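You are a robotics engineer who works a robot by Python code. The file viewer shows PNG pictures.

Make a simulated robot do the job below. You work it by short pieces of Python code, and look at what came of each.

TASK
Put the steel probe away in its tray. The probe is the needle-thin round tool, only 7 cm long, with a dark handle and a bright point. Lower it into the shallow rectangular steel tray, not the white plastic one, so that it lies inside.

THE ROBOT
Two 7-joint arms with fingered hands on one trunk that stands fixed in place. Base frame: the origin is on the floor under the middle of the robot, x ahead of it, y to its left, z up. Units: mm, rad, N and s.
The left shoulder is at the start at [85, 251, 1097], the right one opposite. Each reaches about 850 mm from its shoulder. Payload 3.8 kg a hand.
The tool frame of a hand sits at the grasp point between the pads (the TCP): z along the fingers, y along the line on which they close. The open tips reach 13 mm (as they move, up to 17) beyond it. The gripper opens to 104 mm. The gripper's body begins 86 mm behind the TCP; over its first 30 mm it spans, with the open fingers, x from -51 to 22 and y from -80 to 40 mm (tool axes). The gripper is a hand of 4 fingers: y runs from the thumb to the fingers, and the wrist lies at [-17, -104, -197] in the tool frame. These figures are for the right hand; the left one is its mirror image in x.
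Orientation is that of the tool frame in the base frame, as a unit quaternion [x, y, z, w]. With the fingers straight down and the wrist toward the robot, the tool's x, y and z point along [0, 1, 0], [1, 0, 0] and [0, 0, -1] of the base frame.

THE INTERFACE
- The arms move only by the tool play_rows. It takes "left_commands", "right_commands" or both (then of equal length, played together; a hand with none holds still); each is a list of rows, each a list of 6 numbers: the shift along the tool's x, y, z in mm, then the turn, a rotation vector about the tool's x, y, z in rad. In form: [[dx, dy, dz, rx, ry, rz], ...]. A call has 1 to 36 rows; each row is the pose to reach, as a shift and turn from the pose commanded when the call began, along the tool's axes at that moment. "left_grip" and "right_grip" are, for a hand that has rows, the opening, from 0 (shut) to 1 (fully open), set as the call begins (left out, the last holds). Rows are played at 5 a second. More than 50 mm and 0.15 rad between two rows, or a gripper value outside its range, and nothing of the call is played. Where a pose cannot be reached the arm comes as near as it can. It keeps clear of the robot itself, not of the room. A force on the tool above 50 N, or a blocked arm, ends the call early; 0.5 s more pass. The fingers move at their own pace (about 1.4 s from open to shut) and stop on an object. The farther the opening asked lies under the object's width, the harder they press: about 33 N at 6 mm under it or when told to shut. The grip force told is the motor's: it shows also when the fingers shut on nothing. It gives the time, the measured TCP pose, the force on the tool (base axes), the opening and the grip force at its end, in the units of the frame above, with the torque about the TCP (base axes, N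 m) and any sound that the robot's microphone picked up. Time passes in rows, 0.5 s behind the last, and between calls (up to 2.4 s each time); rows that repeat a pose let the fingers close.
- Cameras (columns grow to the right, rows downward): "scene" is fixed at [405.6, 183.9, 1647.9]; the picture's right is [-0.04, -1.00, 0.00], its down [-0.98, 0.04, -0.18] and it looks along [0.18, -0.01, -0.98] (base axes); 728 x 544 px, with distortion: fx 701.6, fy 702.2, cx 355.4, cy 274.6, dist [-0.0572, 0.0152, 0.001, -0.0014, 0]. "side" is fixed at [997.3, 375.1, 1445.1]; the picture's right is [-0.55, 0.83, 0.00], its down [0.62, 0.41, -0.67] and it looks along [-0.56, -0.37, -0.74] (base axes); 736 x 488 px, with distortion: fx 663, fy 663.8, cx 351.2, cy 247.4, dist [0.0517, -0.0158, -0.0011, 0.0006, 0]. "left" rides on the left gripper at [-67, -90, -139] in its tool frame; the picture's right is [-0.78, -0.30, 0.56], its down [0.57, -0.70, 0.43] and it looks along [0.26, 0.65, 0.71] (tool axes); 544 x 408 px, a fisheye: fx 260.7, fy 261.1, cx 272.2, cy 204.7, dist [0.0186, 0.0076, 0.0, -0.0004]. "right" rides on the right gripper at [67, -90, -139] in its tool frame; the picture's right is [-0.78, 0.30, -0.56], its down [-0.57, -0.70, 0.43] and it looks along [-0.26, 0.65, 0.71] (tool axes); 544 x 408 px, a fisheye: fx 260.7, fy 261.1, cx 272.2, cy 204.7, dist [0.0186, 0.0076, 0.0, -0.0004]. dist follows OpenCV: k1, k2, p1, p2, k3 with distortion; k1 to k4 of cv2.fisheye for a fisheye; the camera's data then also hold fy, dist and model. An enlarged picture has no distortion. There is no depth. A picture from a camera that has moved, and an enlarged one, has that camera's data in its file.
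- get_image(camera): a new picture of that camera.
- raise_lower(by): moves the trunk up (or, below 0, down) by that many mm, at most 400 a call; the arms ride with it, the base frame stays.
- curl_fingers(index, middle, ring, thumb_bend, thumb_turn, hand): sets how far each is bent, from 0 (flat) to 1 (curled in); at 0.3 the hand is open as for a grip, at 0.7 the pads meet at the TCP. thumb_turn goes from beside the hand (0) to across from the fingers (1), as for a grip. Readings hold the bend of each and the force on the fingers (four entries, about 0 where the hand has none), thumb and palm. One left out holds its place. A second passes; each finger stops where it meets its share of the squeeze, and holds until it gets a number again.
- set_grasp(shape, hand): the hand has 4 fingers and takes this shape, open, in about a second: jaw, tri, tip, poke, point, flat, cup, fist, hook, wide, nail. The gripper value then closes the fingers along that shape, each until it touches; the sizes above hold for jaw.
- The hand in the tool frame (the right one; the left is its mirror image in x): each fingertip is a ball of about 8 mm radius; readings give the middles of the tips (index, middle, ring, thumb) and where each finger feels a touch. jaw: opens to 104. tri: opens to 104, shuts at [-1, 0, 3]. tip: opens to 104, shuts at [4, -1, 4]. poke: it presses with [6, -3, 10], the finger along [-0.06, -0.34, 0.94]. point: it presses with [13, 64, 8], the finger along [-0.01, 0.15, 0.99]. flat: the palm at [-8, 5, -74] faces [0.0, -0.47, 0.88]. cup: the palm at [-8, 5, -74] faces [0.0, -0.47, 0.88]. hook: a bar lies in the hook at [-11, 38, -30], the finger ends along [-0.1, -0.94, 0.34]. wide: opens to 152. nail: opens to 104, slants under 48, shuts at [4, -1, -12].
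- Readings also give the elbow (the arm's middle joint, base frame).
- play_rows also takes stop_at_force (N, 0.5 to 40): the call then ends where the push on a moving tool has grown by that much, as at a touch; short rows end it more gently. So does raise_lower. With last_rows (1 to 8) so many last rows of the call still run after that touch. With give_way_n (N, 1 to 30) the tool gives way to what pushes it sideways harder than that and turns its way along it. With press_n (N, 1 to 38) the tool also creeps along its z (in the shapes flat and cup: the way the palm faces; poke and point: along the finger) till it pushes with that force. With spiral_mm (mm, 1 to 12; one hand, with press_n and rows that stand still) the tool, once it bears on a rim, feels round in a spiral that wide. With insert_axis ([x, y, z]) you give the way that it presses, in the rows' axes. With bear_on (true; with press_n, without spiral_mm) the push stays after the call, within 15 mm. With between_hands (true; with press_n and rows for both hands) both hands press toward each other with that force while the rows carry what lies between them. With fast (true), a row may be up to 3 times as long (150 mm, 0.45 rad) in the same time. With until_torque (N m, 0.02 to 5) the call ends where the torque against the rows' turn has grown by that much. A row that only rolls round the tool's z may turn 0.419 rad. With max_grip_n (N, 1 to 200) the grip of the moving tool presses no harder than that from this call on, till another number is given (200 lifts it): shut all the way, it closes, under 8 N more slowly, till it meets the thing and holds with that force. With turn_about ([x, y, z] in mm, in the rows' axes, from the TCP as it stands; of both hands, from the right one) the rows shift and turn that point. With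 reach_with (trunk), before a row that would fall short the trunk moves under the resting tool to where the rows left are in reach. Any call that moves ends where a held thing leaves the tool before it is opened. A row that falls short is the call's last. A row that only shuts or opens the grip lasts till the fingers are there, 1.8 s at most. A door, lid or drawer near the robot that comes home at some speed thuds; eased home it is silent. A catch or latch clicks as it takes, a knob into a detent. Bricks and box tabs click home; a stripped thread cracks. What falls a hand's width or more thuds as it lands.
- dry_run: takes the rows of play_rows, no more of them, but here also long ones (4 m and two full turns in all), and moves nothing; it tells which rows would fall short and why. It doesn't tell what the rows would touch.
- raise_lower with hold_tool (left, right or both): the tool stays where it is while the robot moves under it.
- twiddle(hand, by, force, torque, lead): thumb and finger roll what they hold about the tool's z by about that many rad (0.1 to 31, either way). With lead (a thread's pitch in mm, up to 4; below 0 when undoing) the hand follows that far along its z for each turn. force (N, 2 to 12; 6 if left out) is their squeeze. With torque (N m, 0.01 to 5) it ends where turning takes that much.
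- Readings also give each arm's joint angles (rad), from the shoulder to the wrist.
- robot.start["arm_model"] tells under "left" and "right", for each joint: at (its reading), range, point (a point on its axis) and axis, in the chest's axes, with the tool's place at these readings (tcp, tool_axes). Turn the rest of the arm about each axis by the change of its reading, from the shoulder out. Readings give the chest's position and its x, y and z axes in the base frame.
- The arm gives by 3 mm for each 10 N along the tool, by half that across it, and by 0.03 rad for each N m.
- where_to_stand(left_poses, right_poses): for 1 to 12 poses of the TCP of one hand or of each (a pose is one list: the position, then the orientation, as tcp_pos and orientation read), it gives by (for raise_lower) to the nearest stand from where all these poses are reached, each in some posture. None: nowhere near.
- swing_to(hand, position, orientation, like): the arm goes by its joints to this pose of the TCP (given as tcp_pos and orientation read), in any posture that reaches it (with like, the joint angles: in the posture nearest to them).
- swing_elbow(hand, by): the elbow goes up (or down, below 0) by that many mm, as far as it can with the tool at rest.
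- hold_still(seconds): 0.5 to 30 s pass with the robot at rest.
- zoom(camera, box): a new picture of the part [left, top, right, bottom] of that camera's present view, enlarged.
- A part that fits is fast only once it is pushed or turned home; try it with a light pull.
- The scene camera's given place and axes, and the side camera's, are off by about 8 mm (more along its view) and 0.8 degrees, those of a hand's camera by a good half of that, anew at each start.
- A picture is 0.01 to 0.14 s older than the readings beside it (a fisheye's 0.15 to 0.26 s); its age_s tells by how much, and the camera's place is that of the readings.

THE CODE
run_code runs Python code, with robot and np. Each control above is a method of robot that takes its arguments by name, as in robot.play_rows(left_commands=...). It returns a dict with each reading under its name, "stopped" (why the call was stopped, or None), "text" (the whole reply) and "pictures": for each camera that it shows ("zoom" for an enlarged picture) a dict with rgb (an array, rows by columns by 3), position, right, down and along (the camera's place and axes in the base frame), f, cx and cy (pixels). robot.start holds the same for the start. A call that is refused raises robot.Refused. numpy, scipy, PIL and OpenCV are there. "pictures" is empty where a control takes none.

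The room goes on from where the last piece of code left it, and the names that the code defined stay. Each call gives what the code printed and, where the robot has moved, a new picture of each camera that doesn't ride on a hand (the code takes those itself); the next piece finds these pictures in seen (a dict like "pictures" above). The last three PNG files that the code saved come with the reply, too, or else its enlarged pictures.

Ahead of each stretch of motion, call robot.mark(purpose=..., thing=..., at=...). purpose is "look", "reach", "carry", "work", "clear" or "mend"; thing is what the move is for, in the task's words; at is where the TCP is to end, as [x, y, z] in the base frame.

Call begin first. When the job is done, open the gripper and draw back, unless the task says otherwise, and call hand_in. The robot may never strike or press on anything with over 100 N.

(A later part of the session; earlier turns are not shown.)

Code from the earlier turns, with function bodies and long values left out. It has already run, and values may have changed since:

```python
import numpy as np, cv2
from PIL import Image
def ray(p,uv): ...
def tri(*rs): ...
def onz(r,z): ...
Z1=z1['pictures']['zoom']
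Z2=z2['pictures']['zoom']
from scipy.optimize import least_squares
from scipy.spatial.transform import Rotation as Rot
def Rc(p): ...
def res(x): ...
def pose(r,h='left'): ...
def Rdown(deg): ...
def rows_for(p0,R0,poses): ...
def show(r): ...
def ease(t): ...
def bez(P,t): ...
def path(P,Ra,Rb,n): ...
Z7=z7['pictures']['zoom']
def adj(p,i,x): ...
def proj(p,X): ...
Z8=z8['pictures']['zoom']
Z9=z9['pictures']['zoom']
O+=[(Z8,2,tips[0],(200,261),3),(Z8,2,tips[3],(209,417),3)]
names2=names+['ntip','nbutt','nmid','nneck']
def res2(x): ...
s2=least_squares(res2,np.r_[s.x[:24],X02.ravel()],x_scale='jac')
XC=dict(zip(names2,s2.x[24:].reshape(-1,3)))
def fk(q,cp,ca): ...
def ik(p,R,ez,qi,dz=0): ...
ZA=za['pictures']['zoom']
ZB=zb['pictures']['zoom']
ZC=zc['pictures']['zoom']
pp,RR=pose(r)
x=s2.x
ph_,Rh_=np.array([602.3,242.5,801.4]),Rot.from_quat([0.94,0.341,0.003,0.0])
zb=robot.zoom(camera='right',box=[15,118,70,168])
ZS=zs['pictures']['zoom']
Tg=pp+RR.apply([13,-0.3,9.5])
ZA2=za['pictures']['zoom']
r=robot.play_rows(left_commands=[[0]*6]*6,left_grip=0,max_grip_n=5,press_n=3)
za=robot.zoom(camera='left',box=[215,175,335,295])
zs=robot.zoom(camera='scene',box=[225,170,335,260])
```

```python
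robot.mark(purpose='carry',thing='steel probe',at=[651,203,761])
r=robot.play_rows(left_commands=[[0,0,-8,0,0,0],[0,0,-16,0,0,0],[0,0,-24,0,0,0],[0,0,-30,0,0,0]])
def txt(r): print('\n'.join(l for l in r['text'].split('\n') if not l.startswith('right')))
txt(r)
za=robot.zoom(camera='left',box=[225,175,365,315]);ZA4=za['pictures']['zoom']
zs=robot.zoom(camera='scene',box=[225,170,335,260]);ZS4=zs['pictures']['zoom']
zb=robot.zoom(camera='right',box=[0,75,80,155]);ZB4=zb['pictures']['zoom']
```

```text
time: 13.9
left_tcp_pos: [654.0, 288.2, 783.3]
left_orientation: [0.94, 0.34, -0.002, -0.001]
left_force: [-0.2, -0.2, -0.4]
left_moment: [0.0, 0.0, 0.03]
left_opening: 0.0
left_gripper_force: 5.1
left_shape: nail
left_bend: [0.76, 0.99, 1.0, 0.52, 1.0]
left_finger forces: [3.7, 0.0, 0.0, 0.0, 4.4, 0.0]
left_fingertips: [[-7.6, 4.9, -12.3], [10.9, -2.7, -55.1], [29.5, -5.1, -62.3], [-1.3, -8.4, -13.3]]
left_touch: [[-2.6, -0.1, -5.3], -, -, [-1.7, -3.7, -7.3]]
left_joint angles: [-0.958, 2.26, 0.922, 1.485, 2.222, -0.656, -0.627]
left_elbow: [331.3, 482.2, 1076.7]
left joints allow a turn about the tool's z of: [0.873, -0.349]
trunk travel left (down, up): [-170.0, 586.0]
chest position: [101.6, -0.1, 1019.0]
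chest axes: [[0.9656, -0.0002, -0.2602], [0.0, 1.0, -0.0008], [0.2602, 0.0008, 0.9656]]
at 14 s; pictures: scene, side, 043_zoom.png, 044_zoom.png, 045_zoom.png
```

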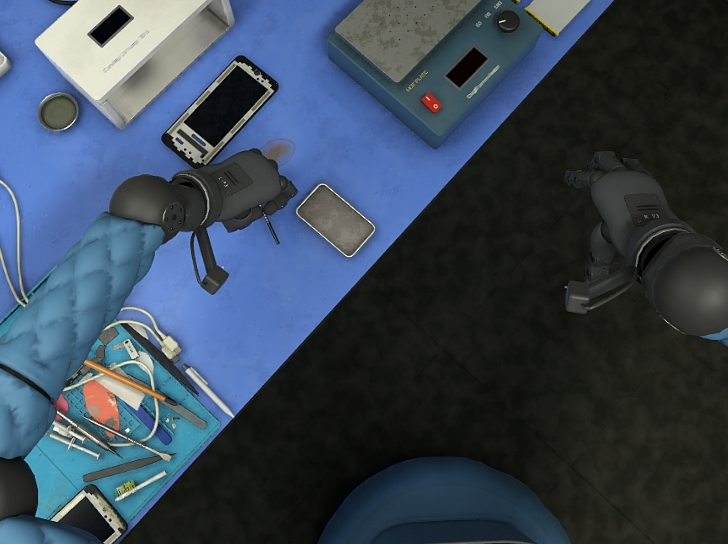

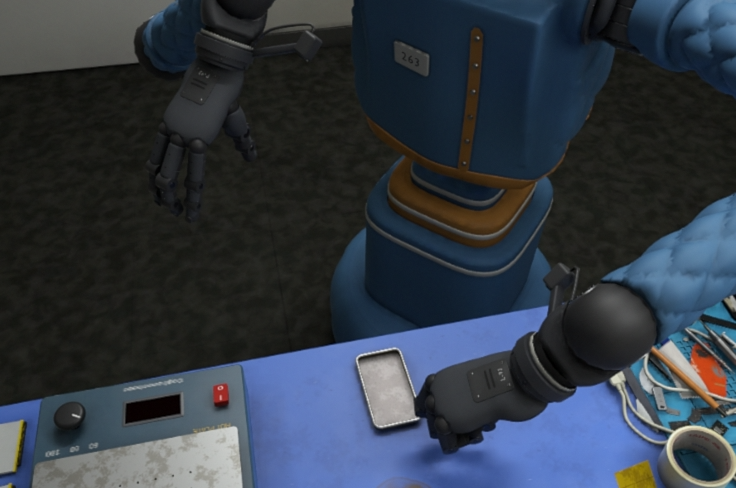

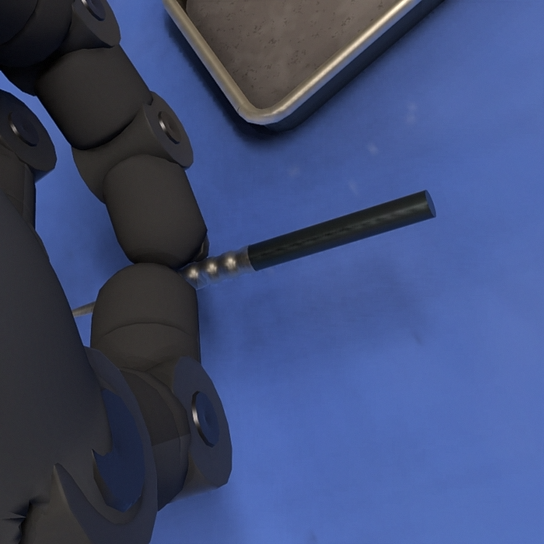

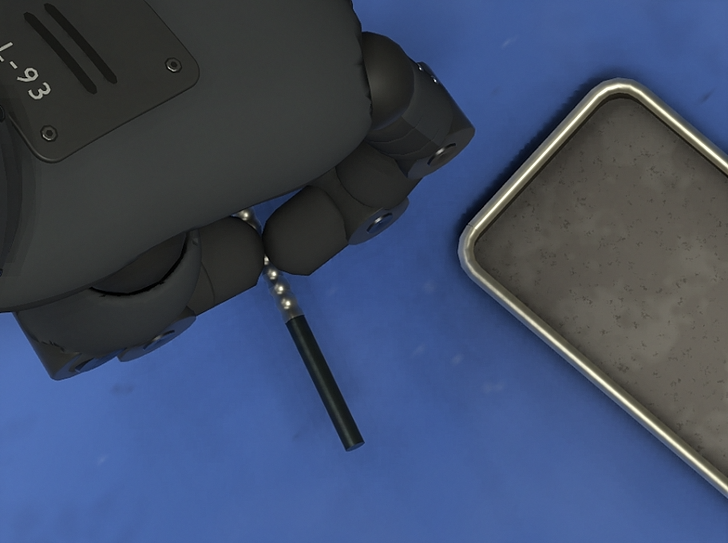

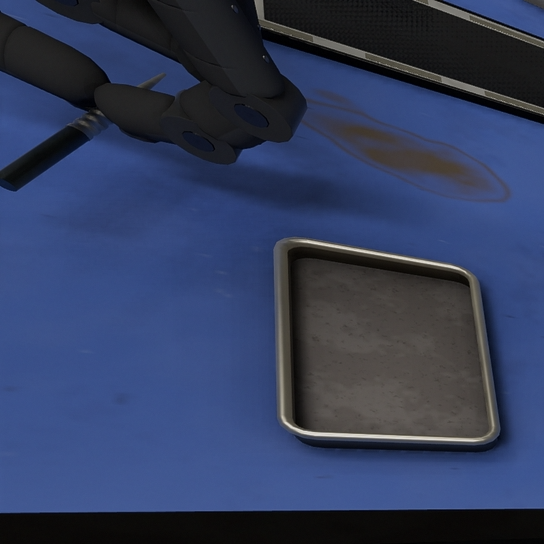

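```python
pp,RR=pose(r)
O+=[(ZA,2,'nbutt',(476,149),3),(ZA,2,'nmid',(311,257),3),(ZA2,2,'nbutt',(520,155),3),(ZA2,2,'nmid',(337,277),3),(ZS,0,'nbutt',(416,438),2),(ZS,0,'nmid',(326,339),2),
    (ZB,3,'nbutt',(137,420),2),(ZB,3,'nmid',(146,393),2),(ZS,0,'c2',(467,253),3),(ZS,0,'c1',(613,86),3),(ZA4,2,'c2',(262,117),4)]
held={'hbutt':[(ZA4,2,(430,204)),(ZS4,0,(355,445)),(ZB4,3,(8,184))],'hmid':[(ZA4,2,(251,258)),(ZS4,0,(295,318)),(ZB4,3,(78,131))],
 'DIP':[(ZA4,2,(167,126)),(ZS4,0,(378,222)),(ZB4,3,(199,142))],'PIP':[(ZS4,0,(441,155)),(ZB4,3,(251,116))],'IP':[(ZA4,2,(204,415)),(ZS4,0,(155,340))]}
H0=[]
for k,v in held.items():
    H0.append(tri(*[ray(adj(p,i,s2.x),uv) for p,i,uv in v])[0]);names2.append(k)
    O+=[(p,i,k,uv,3) for p,i,uv in v]
def res3(x): return np.r_[res2(x),(x[26]-764.3)/0.4]
s3=least_squares(res3,np.r_[s2.x,np.ravel(H0)],x_scale='jac');print(s3.cost)
XD=dict(zip(names2,s3.x[24:].reshape(-1,3)));x=s3.x
for k in XD: print(k,XD[k].round(1),RR.inv().apply(XD[k]-pp).round(1))
uh=XD['hmid']-XD['hbutt'];uh/=np.linalg.norm(uh);print(uh,np.degrees(np.arctan2(uh[1],uh[0])))
X,e=tri(ray(adj(ZB4,3,x),(165,75)),(XD['hbutt'],uh));print('tip',X,RR.inv().apply(X-pp),e,np.linalg.norm(X-XD['hbutt']))
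# rectified top view of the tray at rim height
C=np.mean([XD[k] for k in ('c1','c2','c3','c4')],0);a=XD['c1']+XD['c2']-XD['c3']-XD['c4'];a[2]=0;a/=np.linalg.norm(a);b=np.array([a[1],-a[0],0])
print(C,np.degrees(np.arctan2(a[1],a[0])))
def rect(p,i,z,sc=8):
    q=adj(p,i,x);U,V=np.meshgrid(np.arange(-60,60,1/sc),np.arange(-40,40,1/sc))
    W=np.r_[C[:2],z]+U[...,None]*a+V[...,None]*b
    c=(W-q['position'])@Rc(q)
    im=cv2.remap(p['rgb'],(q['f']*c[...,0]/c[...,2]+q['cx']).astype('f4'),(q['f']*c[...,1]/c[...,2]+q['cy']).astype('f4'),cv2.INTER_LINEAR)
    for t in range(-50,51,10):
        cv2.line(im,((t+60)*sc,40*sc-4),((t+60)*sc,40*sc+4),(255,0,0));cv2.line(im,(60*sc-4,(t+40)*sc),(60*sc+4,(t+40)*sc),(255,0,0))
    return im
Image.fromarray(rect(Z1,0,C[2])).save('t1.png');Image.fromarray(rect(Z2,1,C[2])).save('t2.png')
```

```text
36.41985328567569
tip [631.3 267.6 764.2] [-30.6   1.4  19.2]
butt [575.8 221.5 764.3] [-102.7    1.3   19.4]
mid [598.7 240.6 764.4] [-72.9   1.3  19.1]
neck [620.  258.2 764.2] [-45.2   1.4  19.2]
c1 [688.1 211.3 769.9] [-22.9  80.9  13.2]
c2 [651.7 245.2 769.9] [-29.2  31.7  13.4]
c3 [589.3 179.4 770. ] [-119.3   42.2   13.5]
c4 [625.4 144.9 769.9] [-113.6   91.8   13.4]
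ntip [667.1 303.6 764.2] [20.  -3.4 19. ]
nbutt [611.7 257.5 764.1] [-52.1  -3.4  19.4]
nmid [634.6 276.5 764.2] [-22.4  -3.4  19.1]
nneck [655.4 294.1 764.2] [ 4.9 -3.6 19.1]
hbutt [604.5 267.1 790.5] [-51.5 -15.4  -7. ]
hmid [631.9 279.3 792.8] [-22.7  -7.4  -9.4]
DIP [649.6 260.2 801.5] [-21.3  18.6 -18.2]
PIP [658.  245.9 819.7] [-24.1  35.  -36.5]
IP [624.  305.7 806.9] [-11.9 -32.7 -23.4]
[0.91033409 0.4064356  0.07811496] 24.0592625330621
tip [668.37526115 294.97925918 795.50002163] [ 15.34811271   3.94572683 -12.26024845] [0.72, 0.72] 69.82496722339808
[638.60564634 195.22785286 769.94605339] 46.55312851778037
at 14 s; pictures: t1.png, t2.png
```

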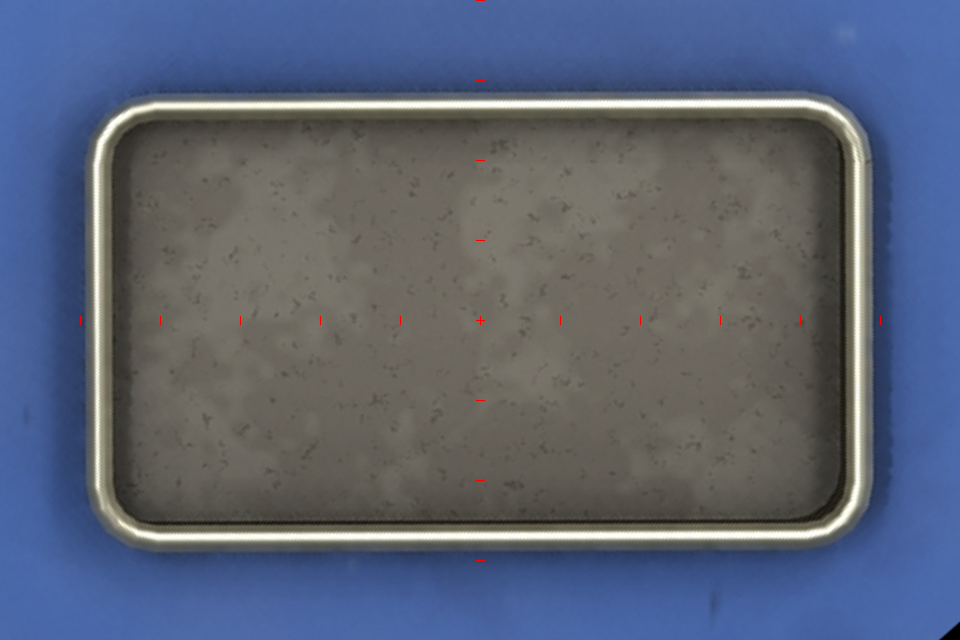

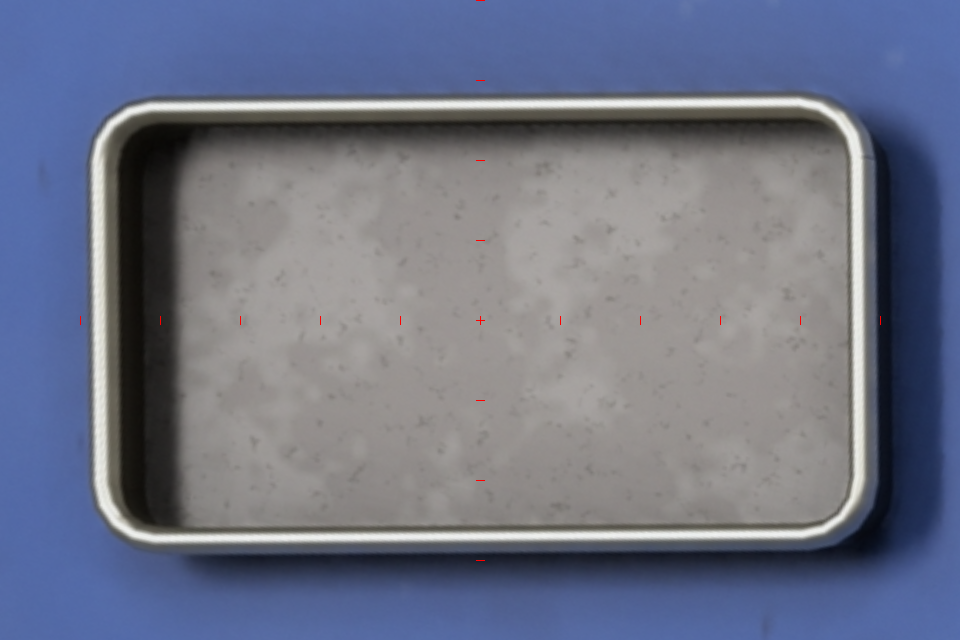

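```python
Pt=np.array([-3.5,-1.7,-10.])
Rz=Rot.from_rotvec([0,0,np.radians(18)])*RR
ud=Rot.from_rotvec([0,0,np.radians(18)]).apply([uh[0],uh[1],0]);ud/=np.linalg.norm(ud)
Rp=Rot.from_rotvec(np.cross(ud,[0,0,1])*np.radians(3))*Rz
pin=C+14*a-2*b
Tp=pin-Rp.apply(Pt);Tp[2]=767
loc={k:RR.inv().apply(XD[k]-pp) for k in ('hbutt','hmid','DIP','IP')};loc['tip']=loc['hbutt']+72*RR.inv().apply(uh)
for k,v in loc.items():
    W=Tp+Rp.apply(v);print(k,np.array([(W-C)@a,(W-C)@b,W[2]]).round(1))
ps=path([pp,(pp+Tp)/2*[1,1,0]+[0,0,788],np.r_[Tp[:2],790],Tp],RR,Rp,10)
dr=robot.dry_run(left_commands=rows_for(pp,RR,ps+[(Tp-[0,0,7],Rp),(Tp+[0,0,40],Rp)]));print(dr['text'])
print(np.array([p for p,_ in ps]).round(1))
if 'every row is in reach' in dr['text']:
    robot.mark(purpose='carry',thing='steel probe',at=[float(Tp[0]),float(Tp[1]),762])
    r=robot.play_rows(left_commands=rows_for(pp,RR,ps));txt(r)
    za=robot.zoom(camera='left',box=[215,165,385,335]);ZA5=za['pictures']['zoom']
    zs=robot.zoom(camera='scene',box=[280,175,390,265]);ZS5=zs['pictures']['zoom']
    zb=robot.zoom(camera='right',box=[5,100,75,170]);ZB5=zb['pictures']['zoom']
```

```text
hbutt [-35.6  -6.1 771.4]
hmid [ -5.9  -3.8 775.3]
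DIP [1.000e-01 2.140e+01 7.843e+02]
IP [ -0.9 -30.8 789.5]
tip [ 3.560e+01 -5.000e-01  7.807e+02]
every row is in reach
left fingertips at the last pose, as now bent (base frame): [[650.0, 199.0, 819.0], [652.0, 217.0, 863.0], [660.0, 234.0, 871.0], [642.0, 212.0, 822.0]]
[[653.8 284.9 783.7]
 [653.4 275.9 784.7]
 [652.9 263.  785.7]
 [652.2 248.2 786.3]
 [651.5 233.9 785.5]
 [651.  222.1 783. ]
 [650.7 214.3 778.6]
 [650.5 210.4 773.4]
 [650.4 209.3 768.9]
 [650.4 209.2 767. ]]
time: 16.6
left_tcp_pos: [650.4, 209.4, 769.0]
left_orientation: [0.876, 0.482, 0.023, -0.007]
left_force: [0.7, -0.5, 0.2]
left_moment: [-0.01, 0.01, 0.03]
left_opening: 0.0
left_gripper_force: 4.6
left_shape: nail
left_bend: [0.76, 0.99, 1.0, 0.52, 1.0]
left_finger forces: [4.0, 0.0, 0.0, 0.1, 4.6, 0.0]
left_fingertips: [[-7.6, 4.9, -12.3], [10.9, -2.7, -55.1], [29.5, -5.1, -62.3], [-1.3, -8.4, -13.3]]
left_touch: [[-2.3, 0.0, -5.6], -, -, [-1.7, -4.2, -7.6]]
left_joint angles: [-0.74, 2.553, 0.569, 1.74, 1.492, -0.3, 0.634]
left_elbow: [362.0, 417.9, 1143.2]
left joints allow a turn about the tool's z of: [0.0, 0.0]
trunk travel left (down, up): [-170.0, 586.0]
chest position: [101.9, 0.9, 1016.7]
chest axes: [[0.9646, -0.0002, -0.2636], [0.0, 1.0, -0.0005], [0.2636, 0.0005, 0.9646]]
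at 17 s; pictures: scene, side, 049_zoom.png, 050_zoom.png, 051_zoom.png
```

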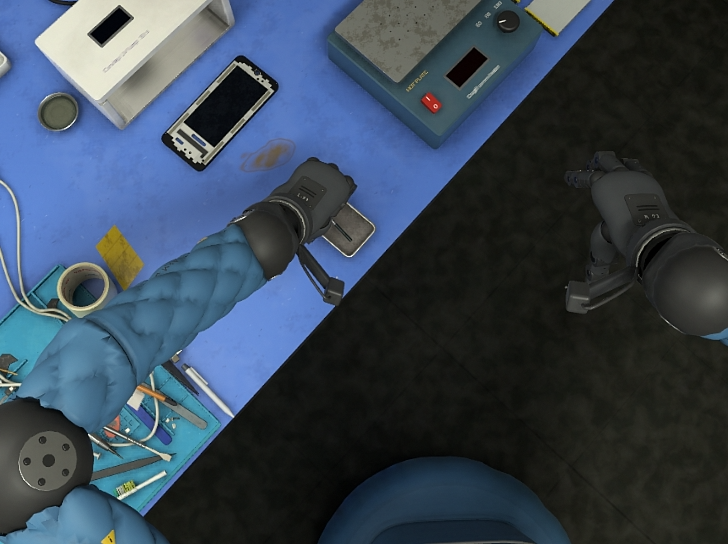

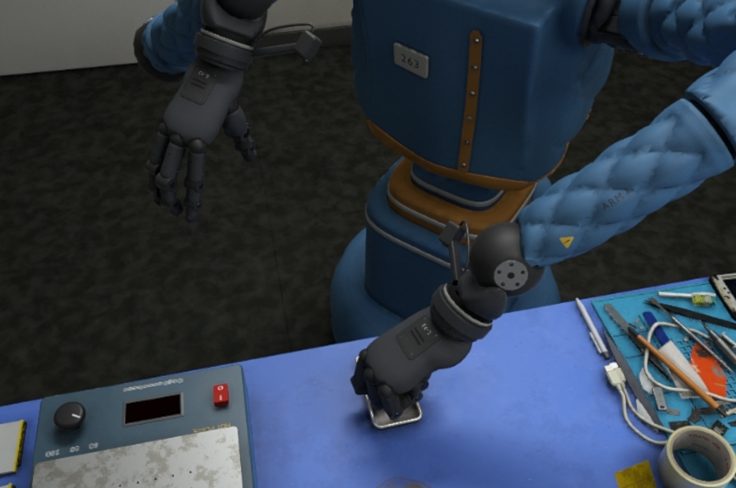

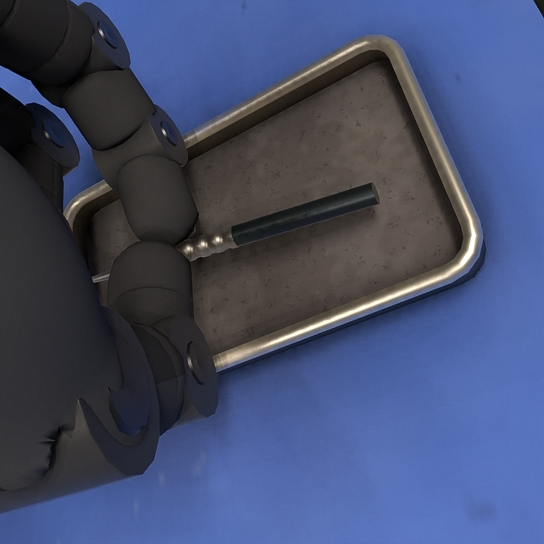

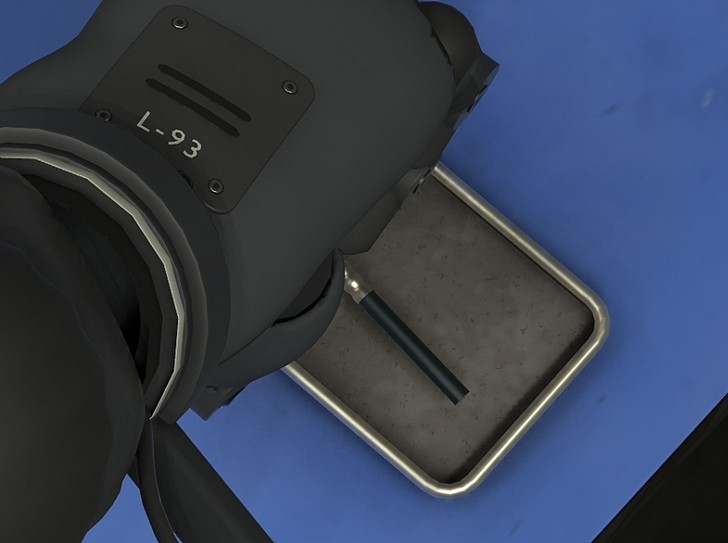

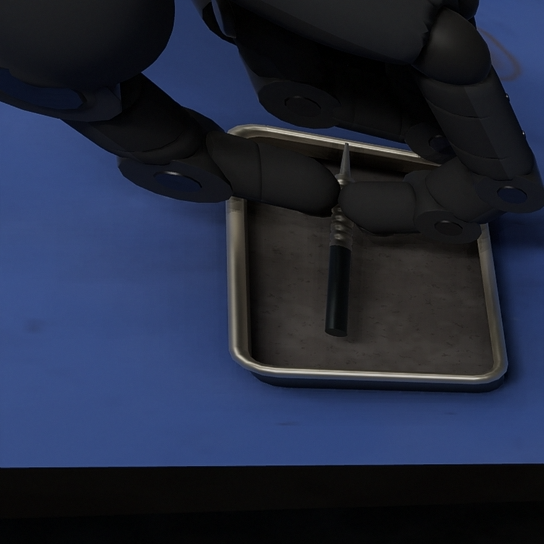

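```python
pp,RR=pose(r)
def tr(W): return np.array([(W-C)@a,(W-C)@b,W[2]]).round(1)
for k,v in {'butt':((376,194),(462,399),(336,333)),'mid':((234,236),(366,298),(340,249)),'DIP':((169,132),(422,186),(448,228))}.items():
    X,e=tri(ray(adj(ZA5,2,x),v[0]),ray(adj(ZS5,0,x),v[1]),ray(adj(ZB5,3,x),v[2]));print(k,tr(X),e)
rows=rows_for(pp,RR,[(pp-[0,0,d],RR) for d in (2.5,4.5,6,7)])
dr=robot.dry_run(left_commands=rows);print(dr['text'])
if 'every row is in reach' in dr['text']:
    r=robot.play_rows(left_commands=rows,stop_at_force=2);txt(r)
    za=robot.zoom(camera='left',box=[215,165,385,335]);ZA6=za['pictures']['zoom']
    zb=robot.zoom(camera='right',box=[5,100,75,170]);ZB6=zb['pictures']['zoom']
```

```text
butt [-35.2  -8.1 774.3] [1.01, 0.5, 1.08]
mid [ -5.7  -5.6 777.9] [1.11, 0.52, 1.19]
DIP [ -0.   19.3 786.9] [1.23, 0.73, 1.5]
every row is in reach
left fingertips at the last pose, as now bent (base frame): [[650.0, 199.0, 772.0], [652.0, 217.0, 816.0], [660.0, 234.0, 824.0], [642.0, 212.0, 775.0]]
time: 18.0
left_tcp_pos: [649.5, 208.9, 761.4]
left_orientation: [0.876, 0.482, 0.024, -0.008]
left_force: [-0.7, -0.5, 1.7]
left_moment: [0.02, 0.07, -0.03]
left_opening: 0.0
left_gripper_force: 5.4
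left_shape: nail
left_bend: [0.76, 0.99, 1.0, 0.52, 1.0]
left_finger forces: [4.3, 0.1, 0.0, 0.0, 6.2, 0.0]
left_fingertips: [[-7.6, 4.9, -12.3], [10.9, -2.7, -55.1], [29.5, -5.1, -62.3], [-1.3, -8.4, -13.3]]
left_touch: [[-2.6, 0.3, -6.1], -, -, [-1.5, -9.1, -7.6]]
left_joint angles: [-0.845, 2.468, 0.717, 1.733, 1.401, -0.407, 0.621]
left_elbow: [361.6, 434.0, 1115.8]
left joints allow a turn about the tool's z of: [0.0, 0.0]
trunk travel left (down, up): [-170.0, 586.0]
chest position: [101.9, 0.0, 1018.5]
chest axes: [[0.9653, -0.0001, -0.2611], [0.0, 1.0, -0.0006], [0.2611, 0.0006, 0.9653]]
at 18 s; pictures: scene, side, 055_zoom.png, 056_zoom.png
```

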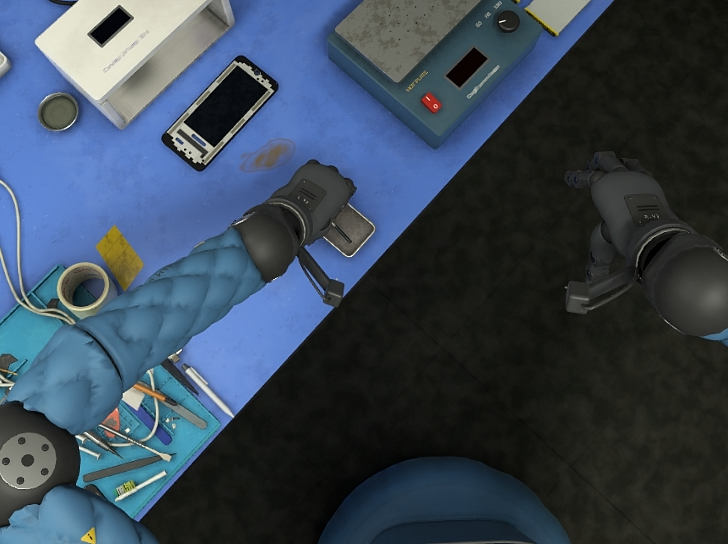

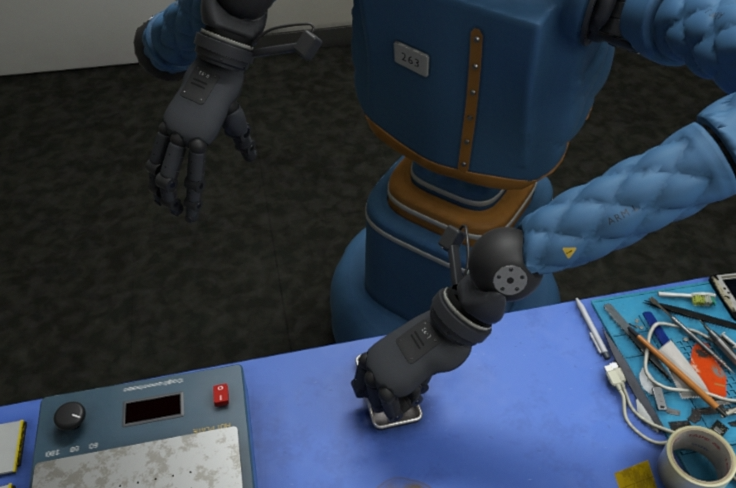

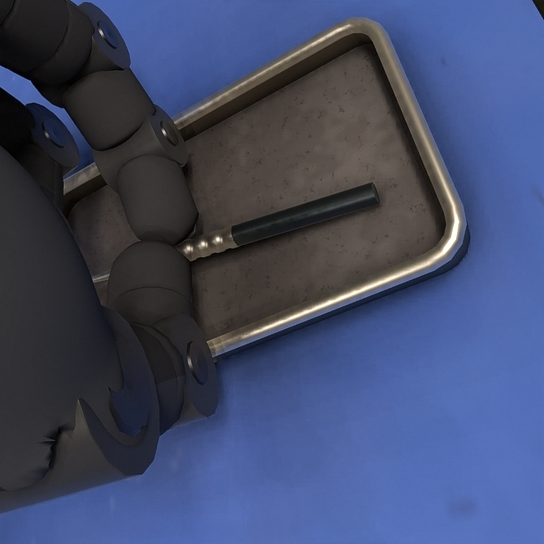

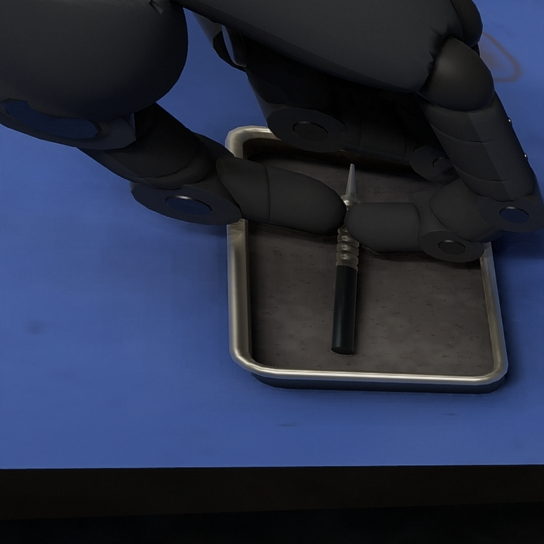

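```python
pp,RR=pose(r)
robot.mark(purpose='clear',thing='steel probe',at=[float(pp[0]),float(pp[1]),766])
r=robot.play_rows(left_commands=[[0,1,-1.5,0,0,0],[0,1,-2.5,0,0,0],[0,1,-3.5,0,0,0]],left_grip=0.07);txt(r)
za=robot.zoom(camera='left',box=[215,165,385,335]);ZA7=za['pictures']['zoom']
zb=robot.zoom(camera='right',box=[5,100,75,170]);ZB7=zb['pictures']['zoom']
```

```text
time: 19.1
left_tcp_pos: [650.3, 207.3, 765.7]
left_orientation: [0.876, 0.482, 0.024, -0.008]
left_force: [0.1, -1.4, -0.2]
left_moment: [-0.01, 0.01, 0.01]
left_opening: 6.4
left_gripper_force: 0.0
left_shape: nail
left_bend: [0.74, 0.96, 0.97, 0.5, 1.0]
left_finger forces: [0.0, 0.1, 0.0, 0.1, 0.1, 0.0]
left_fingertips: [[-8.3, 9.7, -11.6], [10.8, -2.8, -50.6], [29.8, -6.7, -56.9], [-0.1, -11.8, -13.7]]
left_joint angles: [-0.838, 2.471, 0.719, 1.731, 1.419, -0.41, 0.611]
left_elbow: [360.8, 435.1, 1117.5]
left joints allow a turn about the tool's z of: [0.0, 0.0]
trunk travel left (down, up): [-170.0, 586.0]
chest position: [102.1, -0.1, 1018.4]
chest axes: [[0.9652, -0.0001, -0.2615], [0.0, 1.0, -0.0005], [0.2615, 0.0005, 0.9652]]
at 19 s; pictures: scene, side, 059_zoom.png, 060_zoom.png
```

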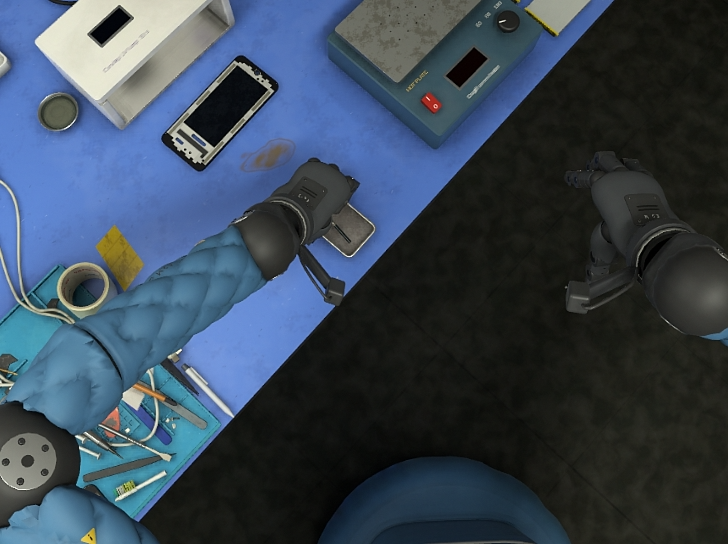

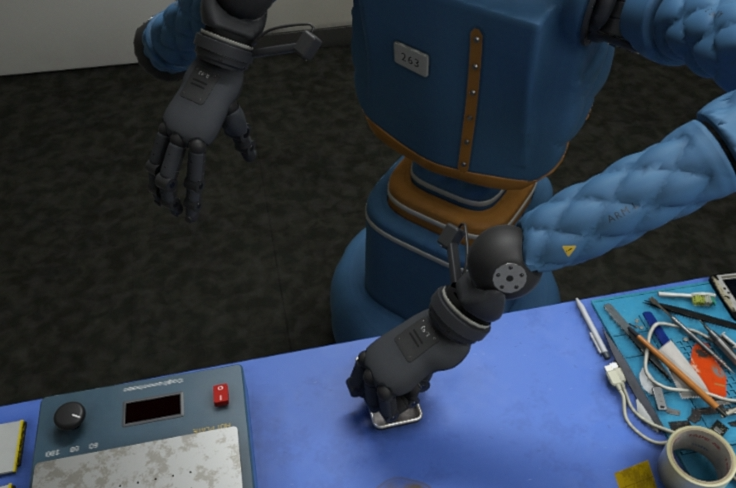

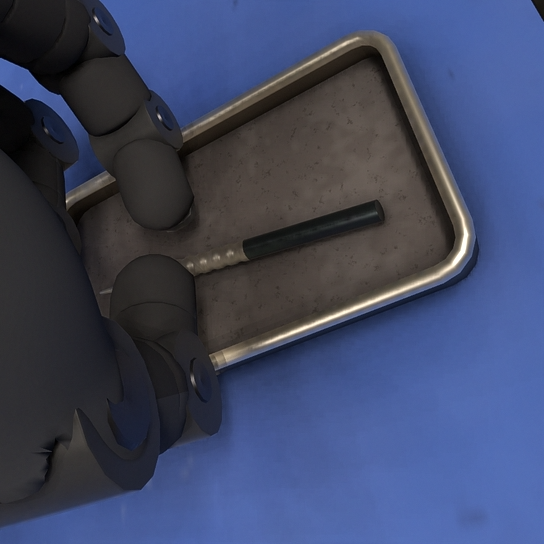

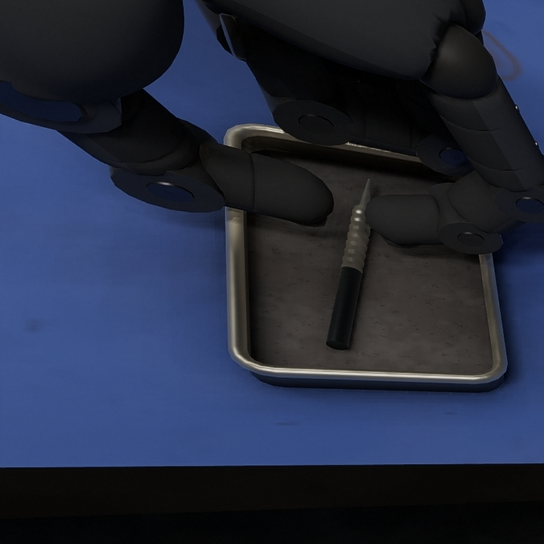

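```python
pp,RR=pose(r)
pe=np.array([565,290,910.]);Re=Rdown(52)
p1=pp+[0,0,40]
ps1=[(pp+[0,0,d],RR) for d in (8,22,40)]
ps2=path([p1,p1+[-10,10,70],pe],RR,Re,7)
dr=robot.dry_run(left_commands=rows_for(pp,RR,ps1+ps2));print(dr['text'])
if 'every row is in reach' in dr['text']:
    robot.mark(purpose='clear',thing='steel probe',at=[565,290,910])
    r=robot.play_rows(left_commands=rows_for(pp,RR,ps1))
    r=robot.play_rows(left_commands=rows_for(p1,RR,ps2),left_grip=1.0);txt(r)
    e1=robot.zoom(camera='scene',box=[265,170,395,290])['pictures']['zoom']
    e2=robot.zoom(camera='side',box=[340,330,470,445])['pictures']['zoom']
```

```text
every row is in reach
left fingertips at the last pose, as now bent (base frame): [[568.0, 278.0, 920.0], [570.0, 302.0, 958.0], [578.0, 319.0, 965.0], [556.0, 298.0, 921.0]]
time: 22.1
left_tcp_pos: [566.9, 290.7, 908.6]
left_orientation: [0.899, 0.438, 0.003, 0.002]
left_force: [-0.3, -0.5, -0.1]
left_moment: [-0.03, 0.02, -0.01]
left_opening: 91.8
left_gripper_force: 0.0
left_shape: nail
left_bend: [0.31, 0.93, 0.95, 0.36, 0.98]
left_finger forces: [0.0, 0.0, 0.0, 0.1, 0.1, 0.0]
left_fingertips: [[-12.1, 58.3, 1.9], [9.9, -3.1, -46.1], [29.4, -6.8, -54.6], [-0.5, -59.6, 0.8]]
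left_joint angles: [-0.525, 2.004, 0.899, 1.932, 1.857, -0.871, 0.021]
left_elbow: [239.4, 535.7, 1111.2]
left joints allow a turn about the tool's z of: [2.094, -2.443]
trunk travel left (down, up): [-170.0, 586.0]
chest position: [100.2, 1.2, 1019.6]
chest axes: [[0.9655, -0.0003, -0.2605], [0.0001, 1.0, -0.0009], [0.2605, 0.0008, 0.9655]]
at 22 s; pictures: scene, side, 065_zoom.png, 066_zoom.png
```

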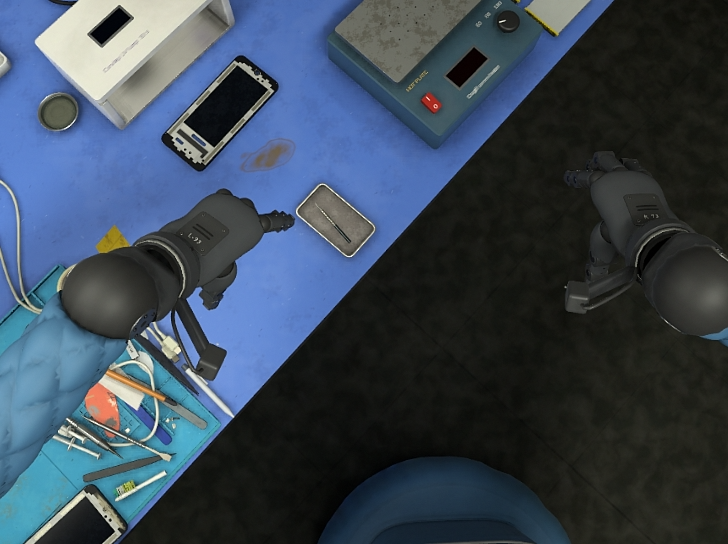

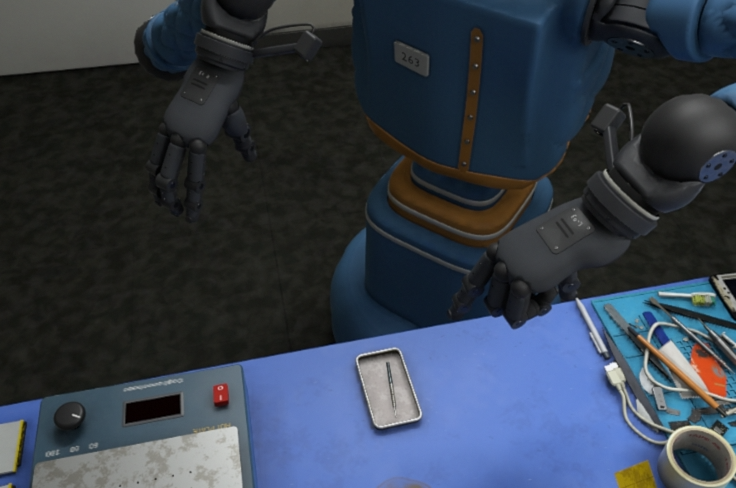

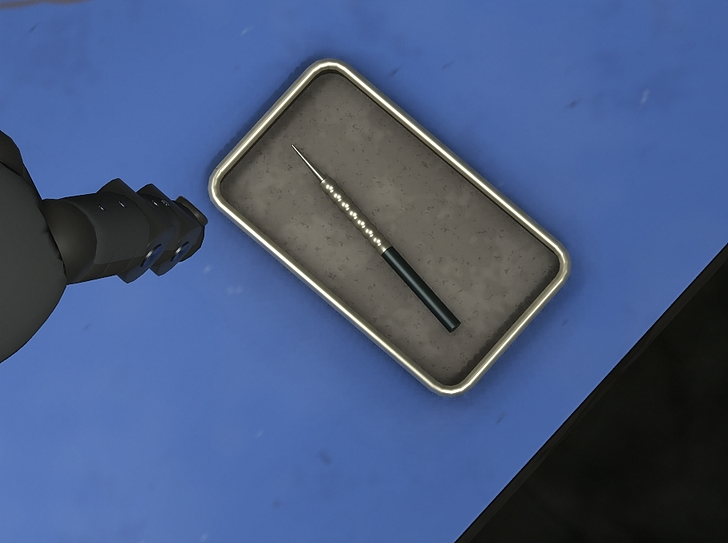

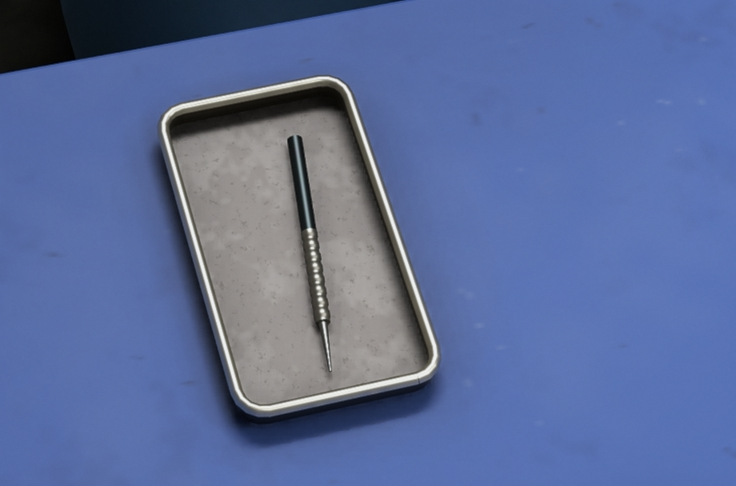

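Request:
hand_in()

```text
Handed in.
```

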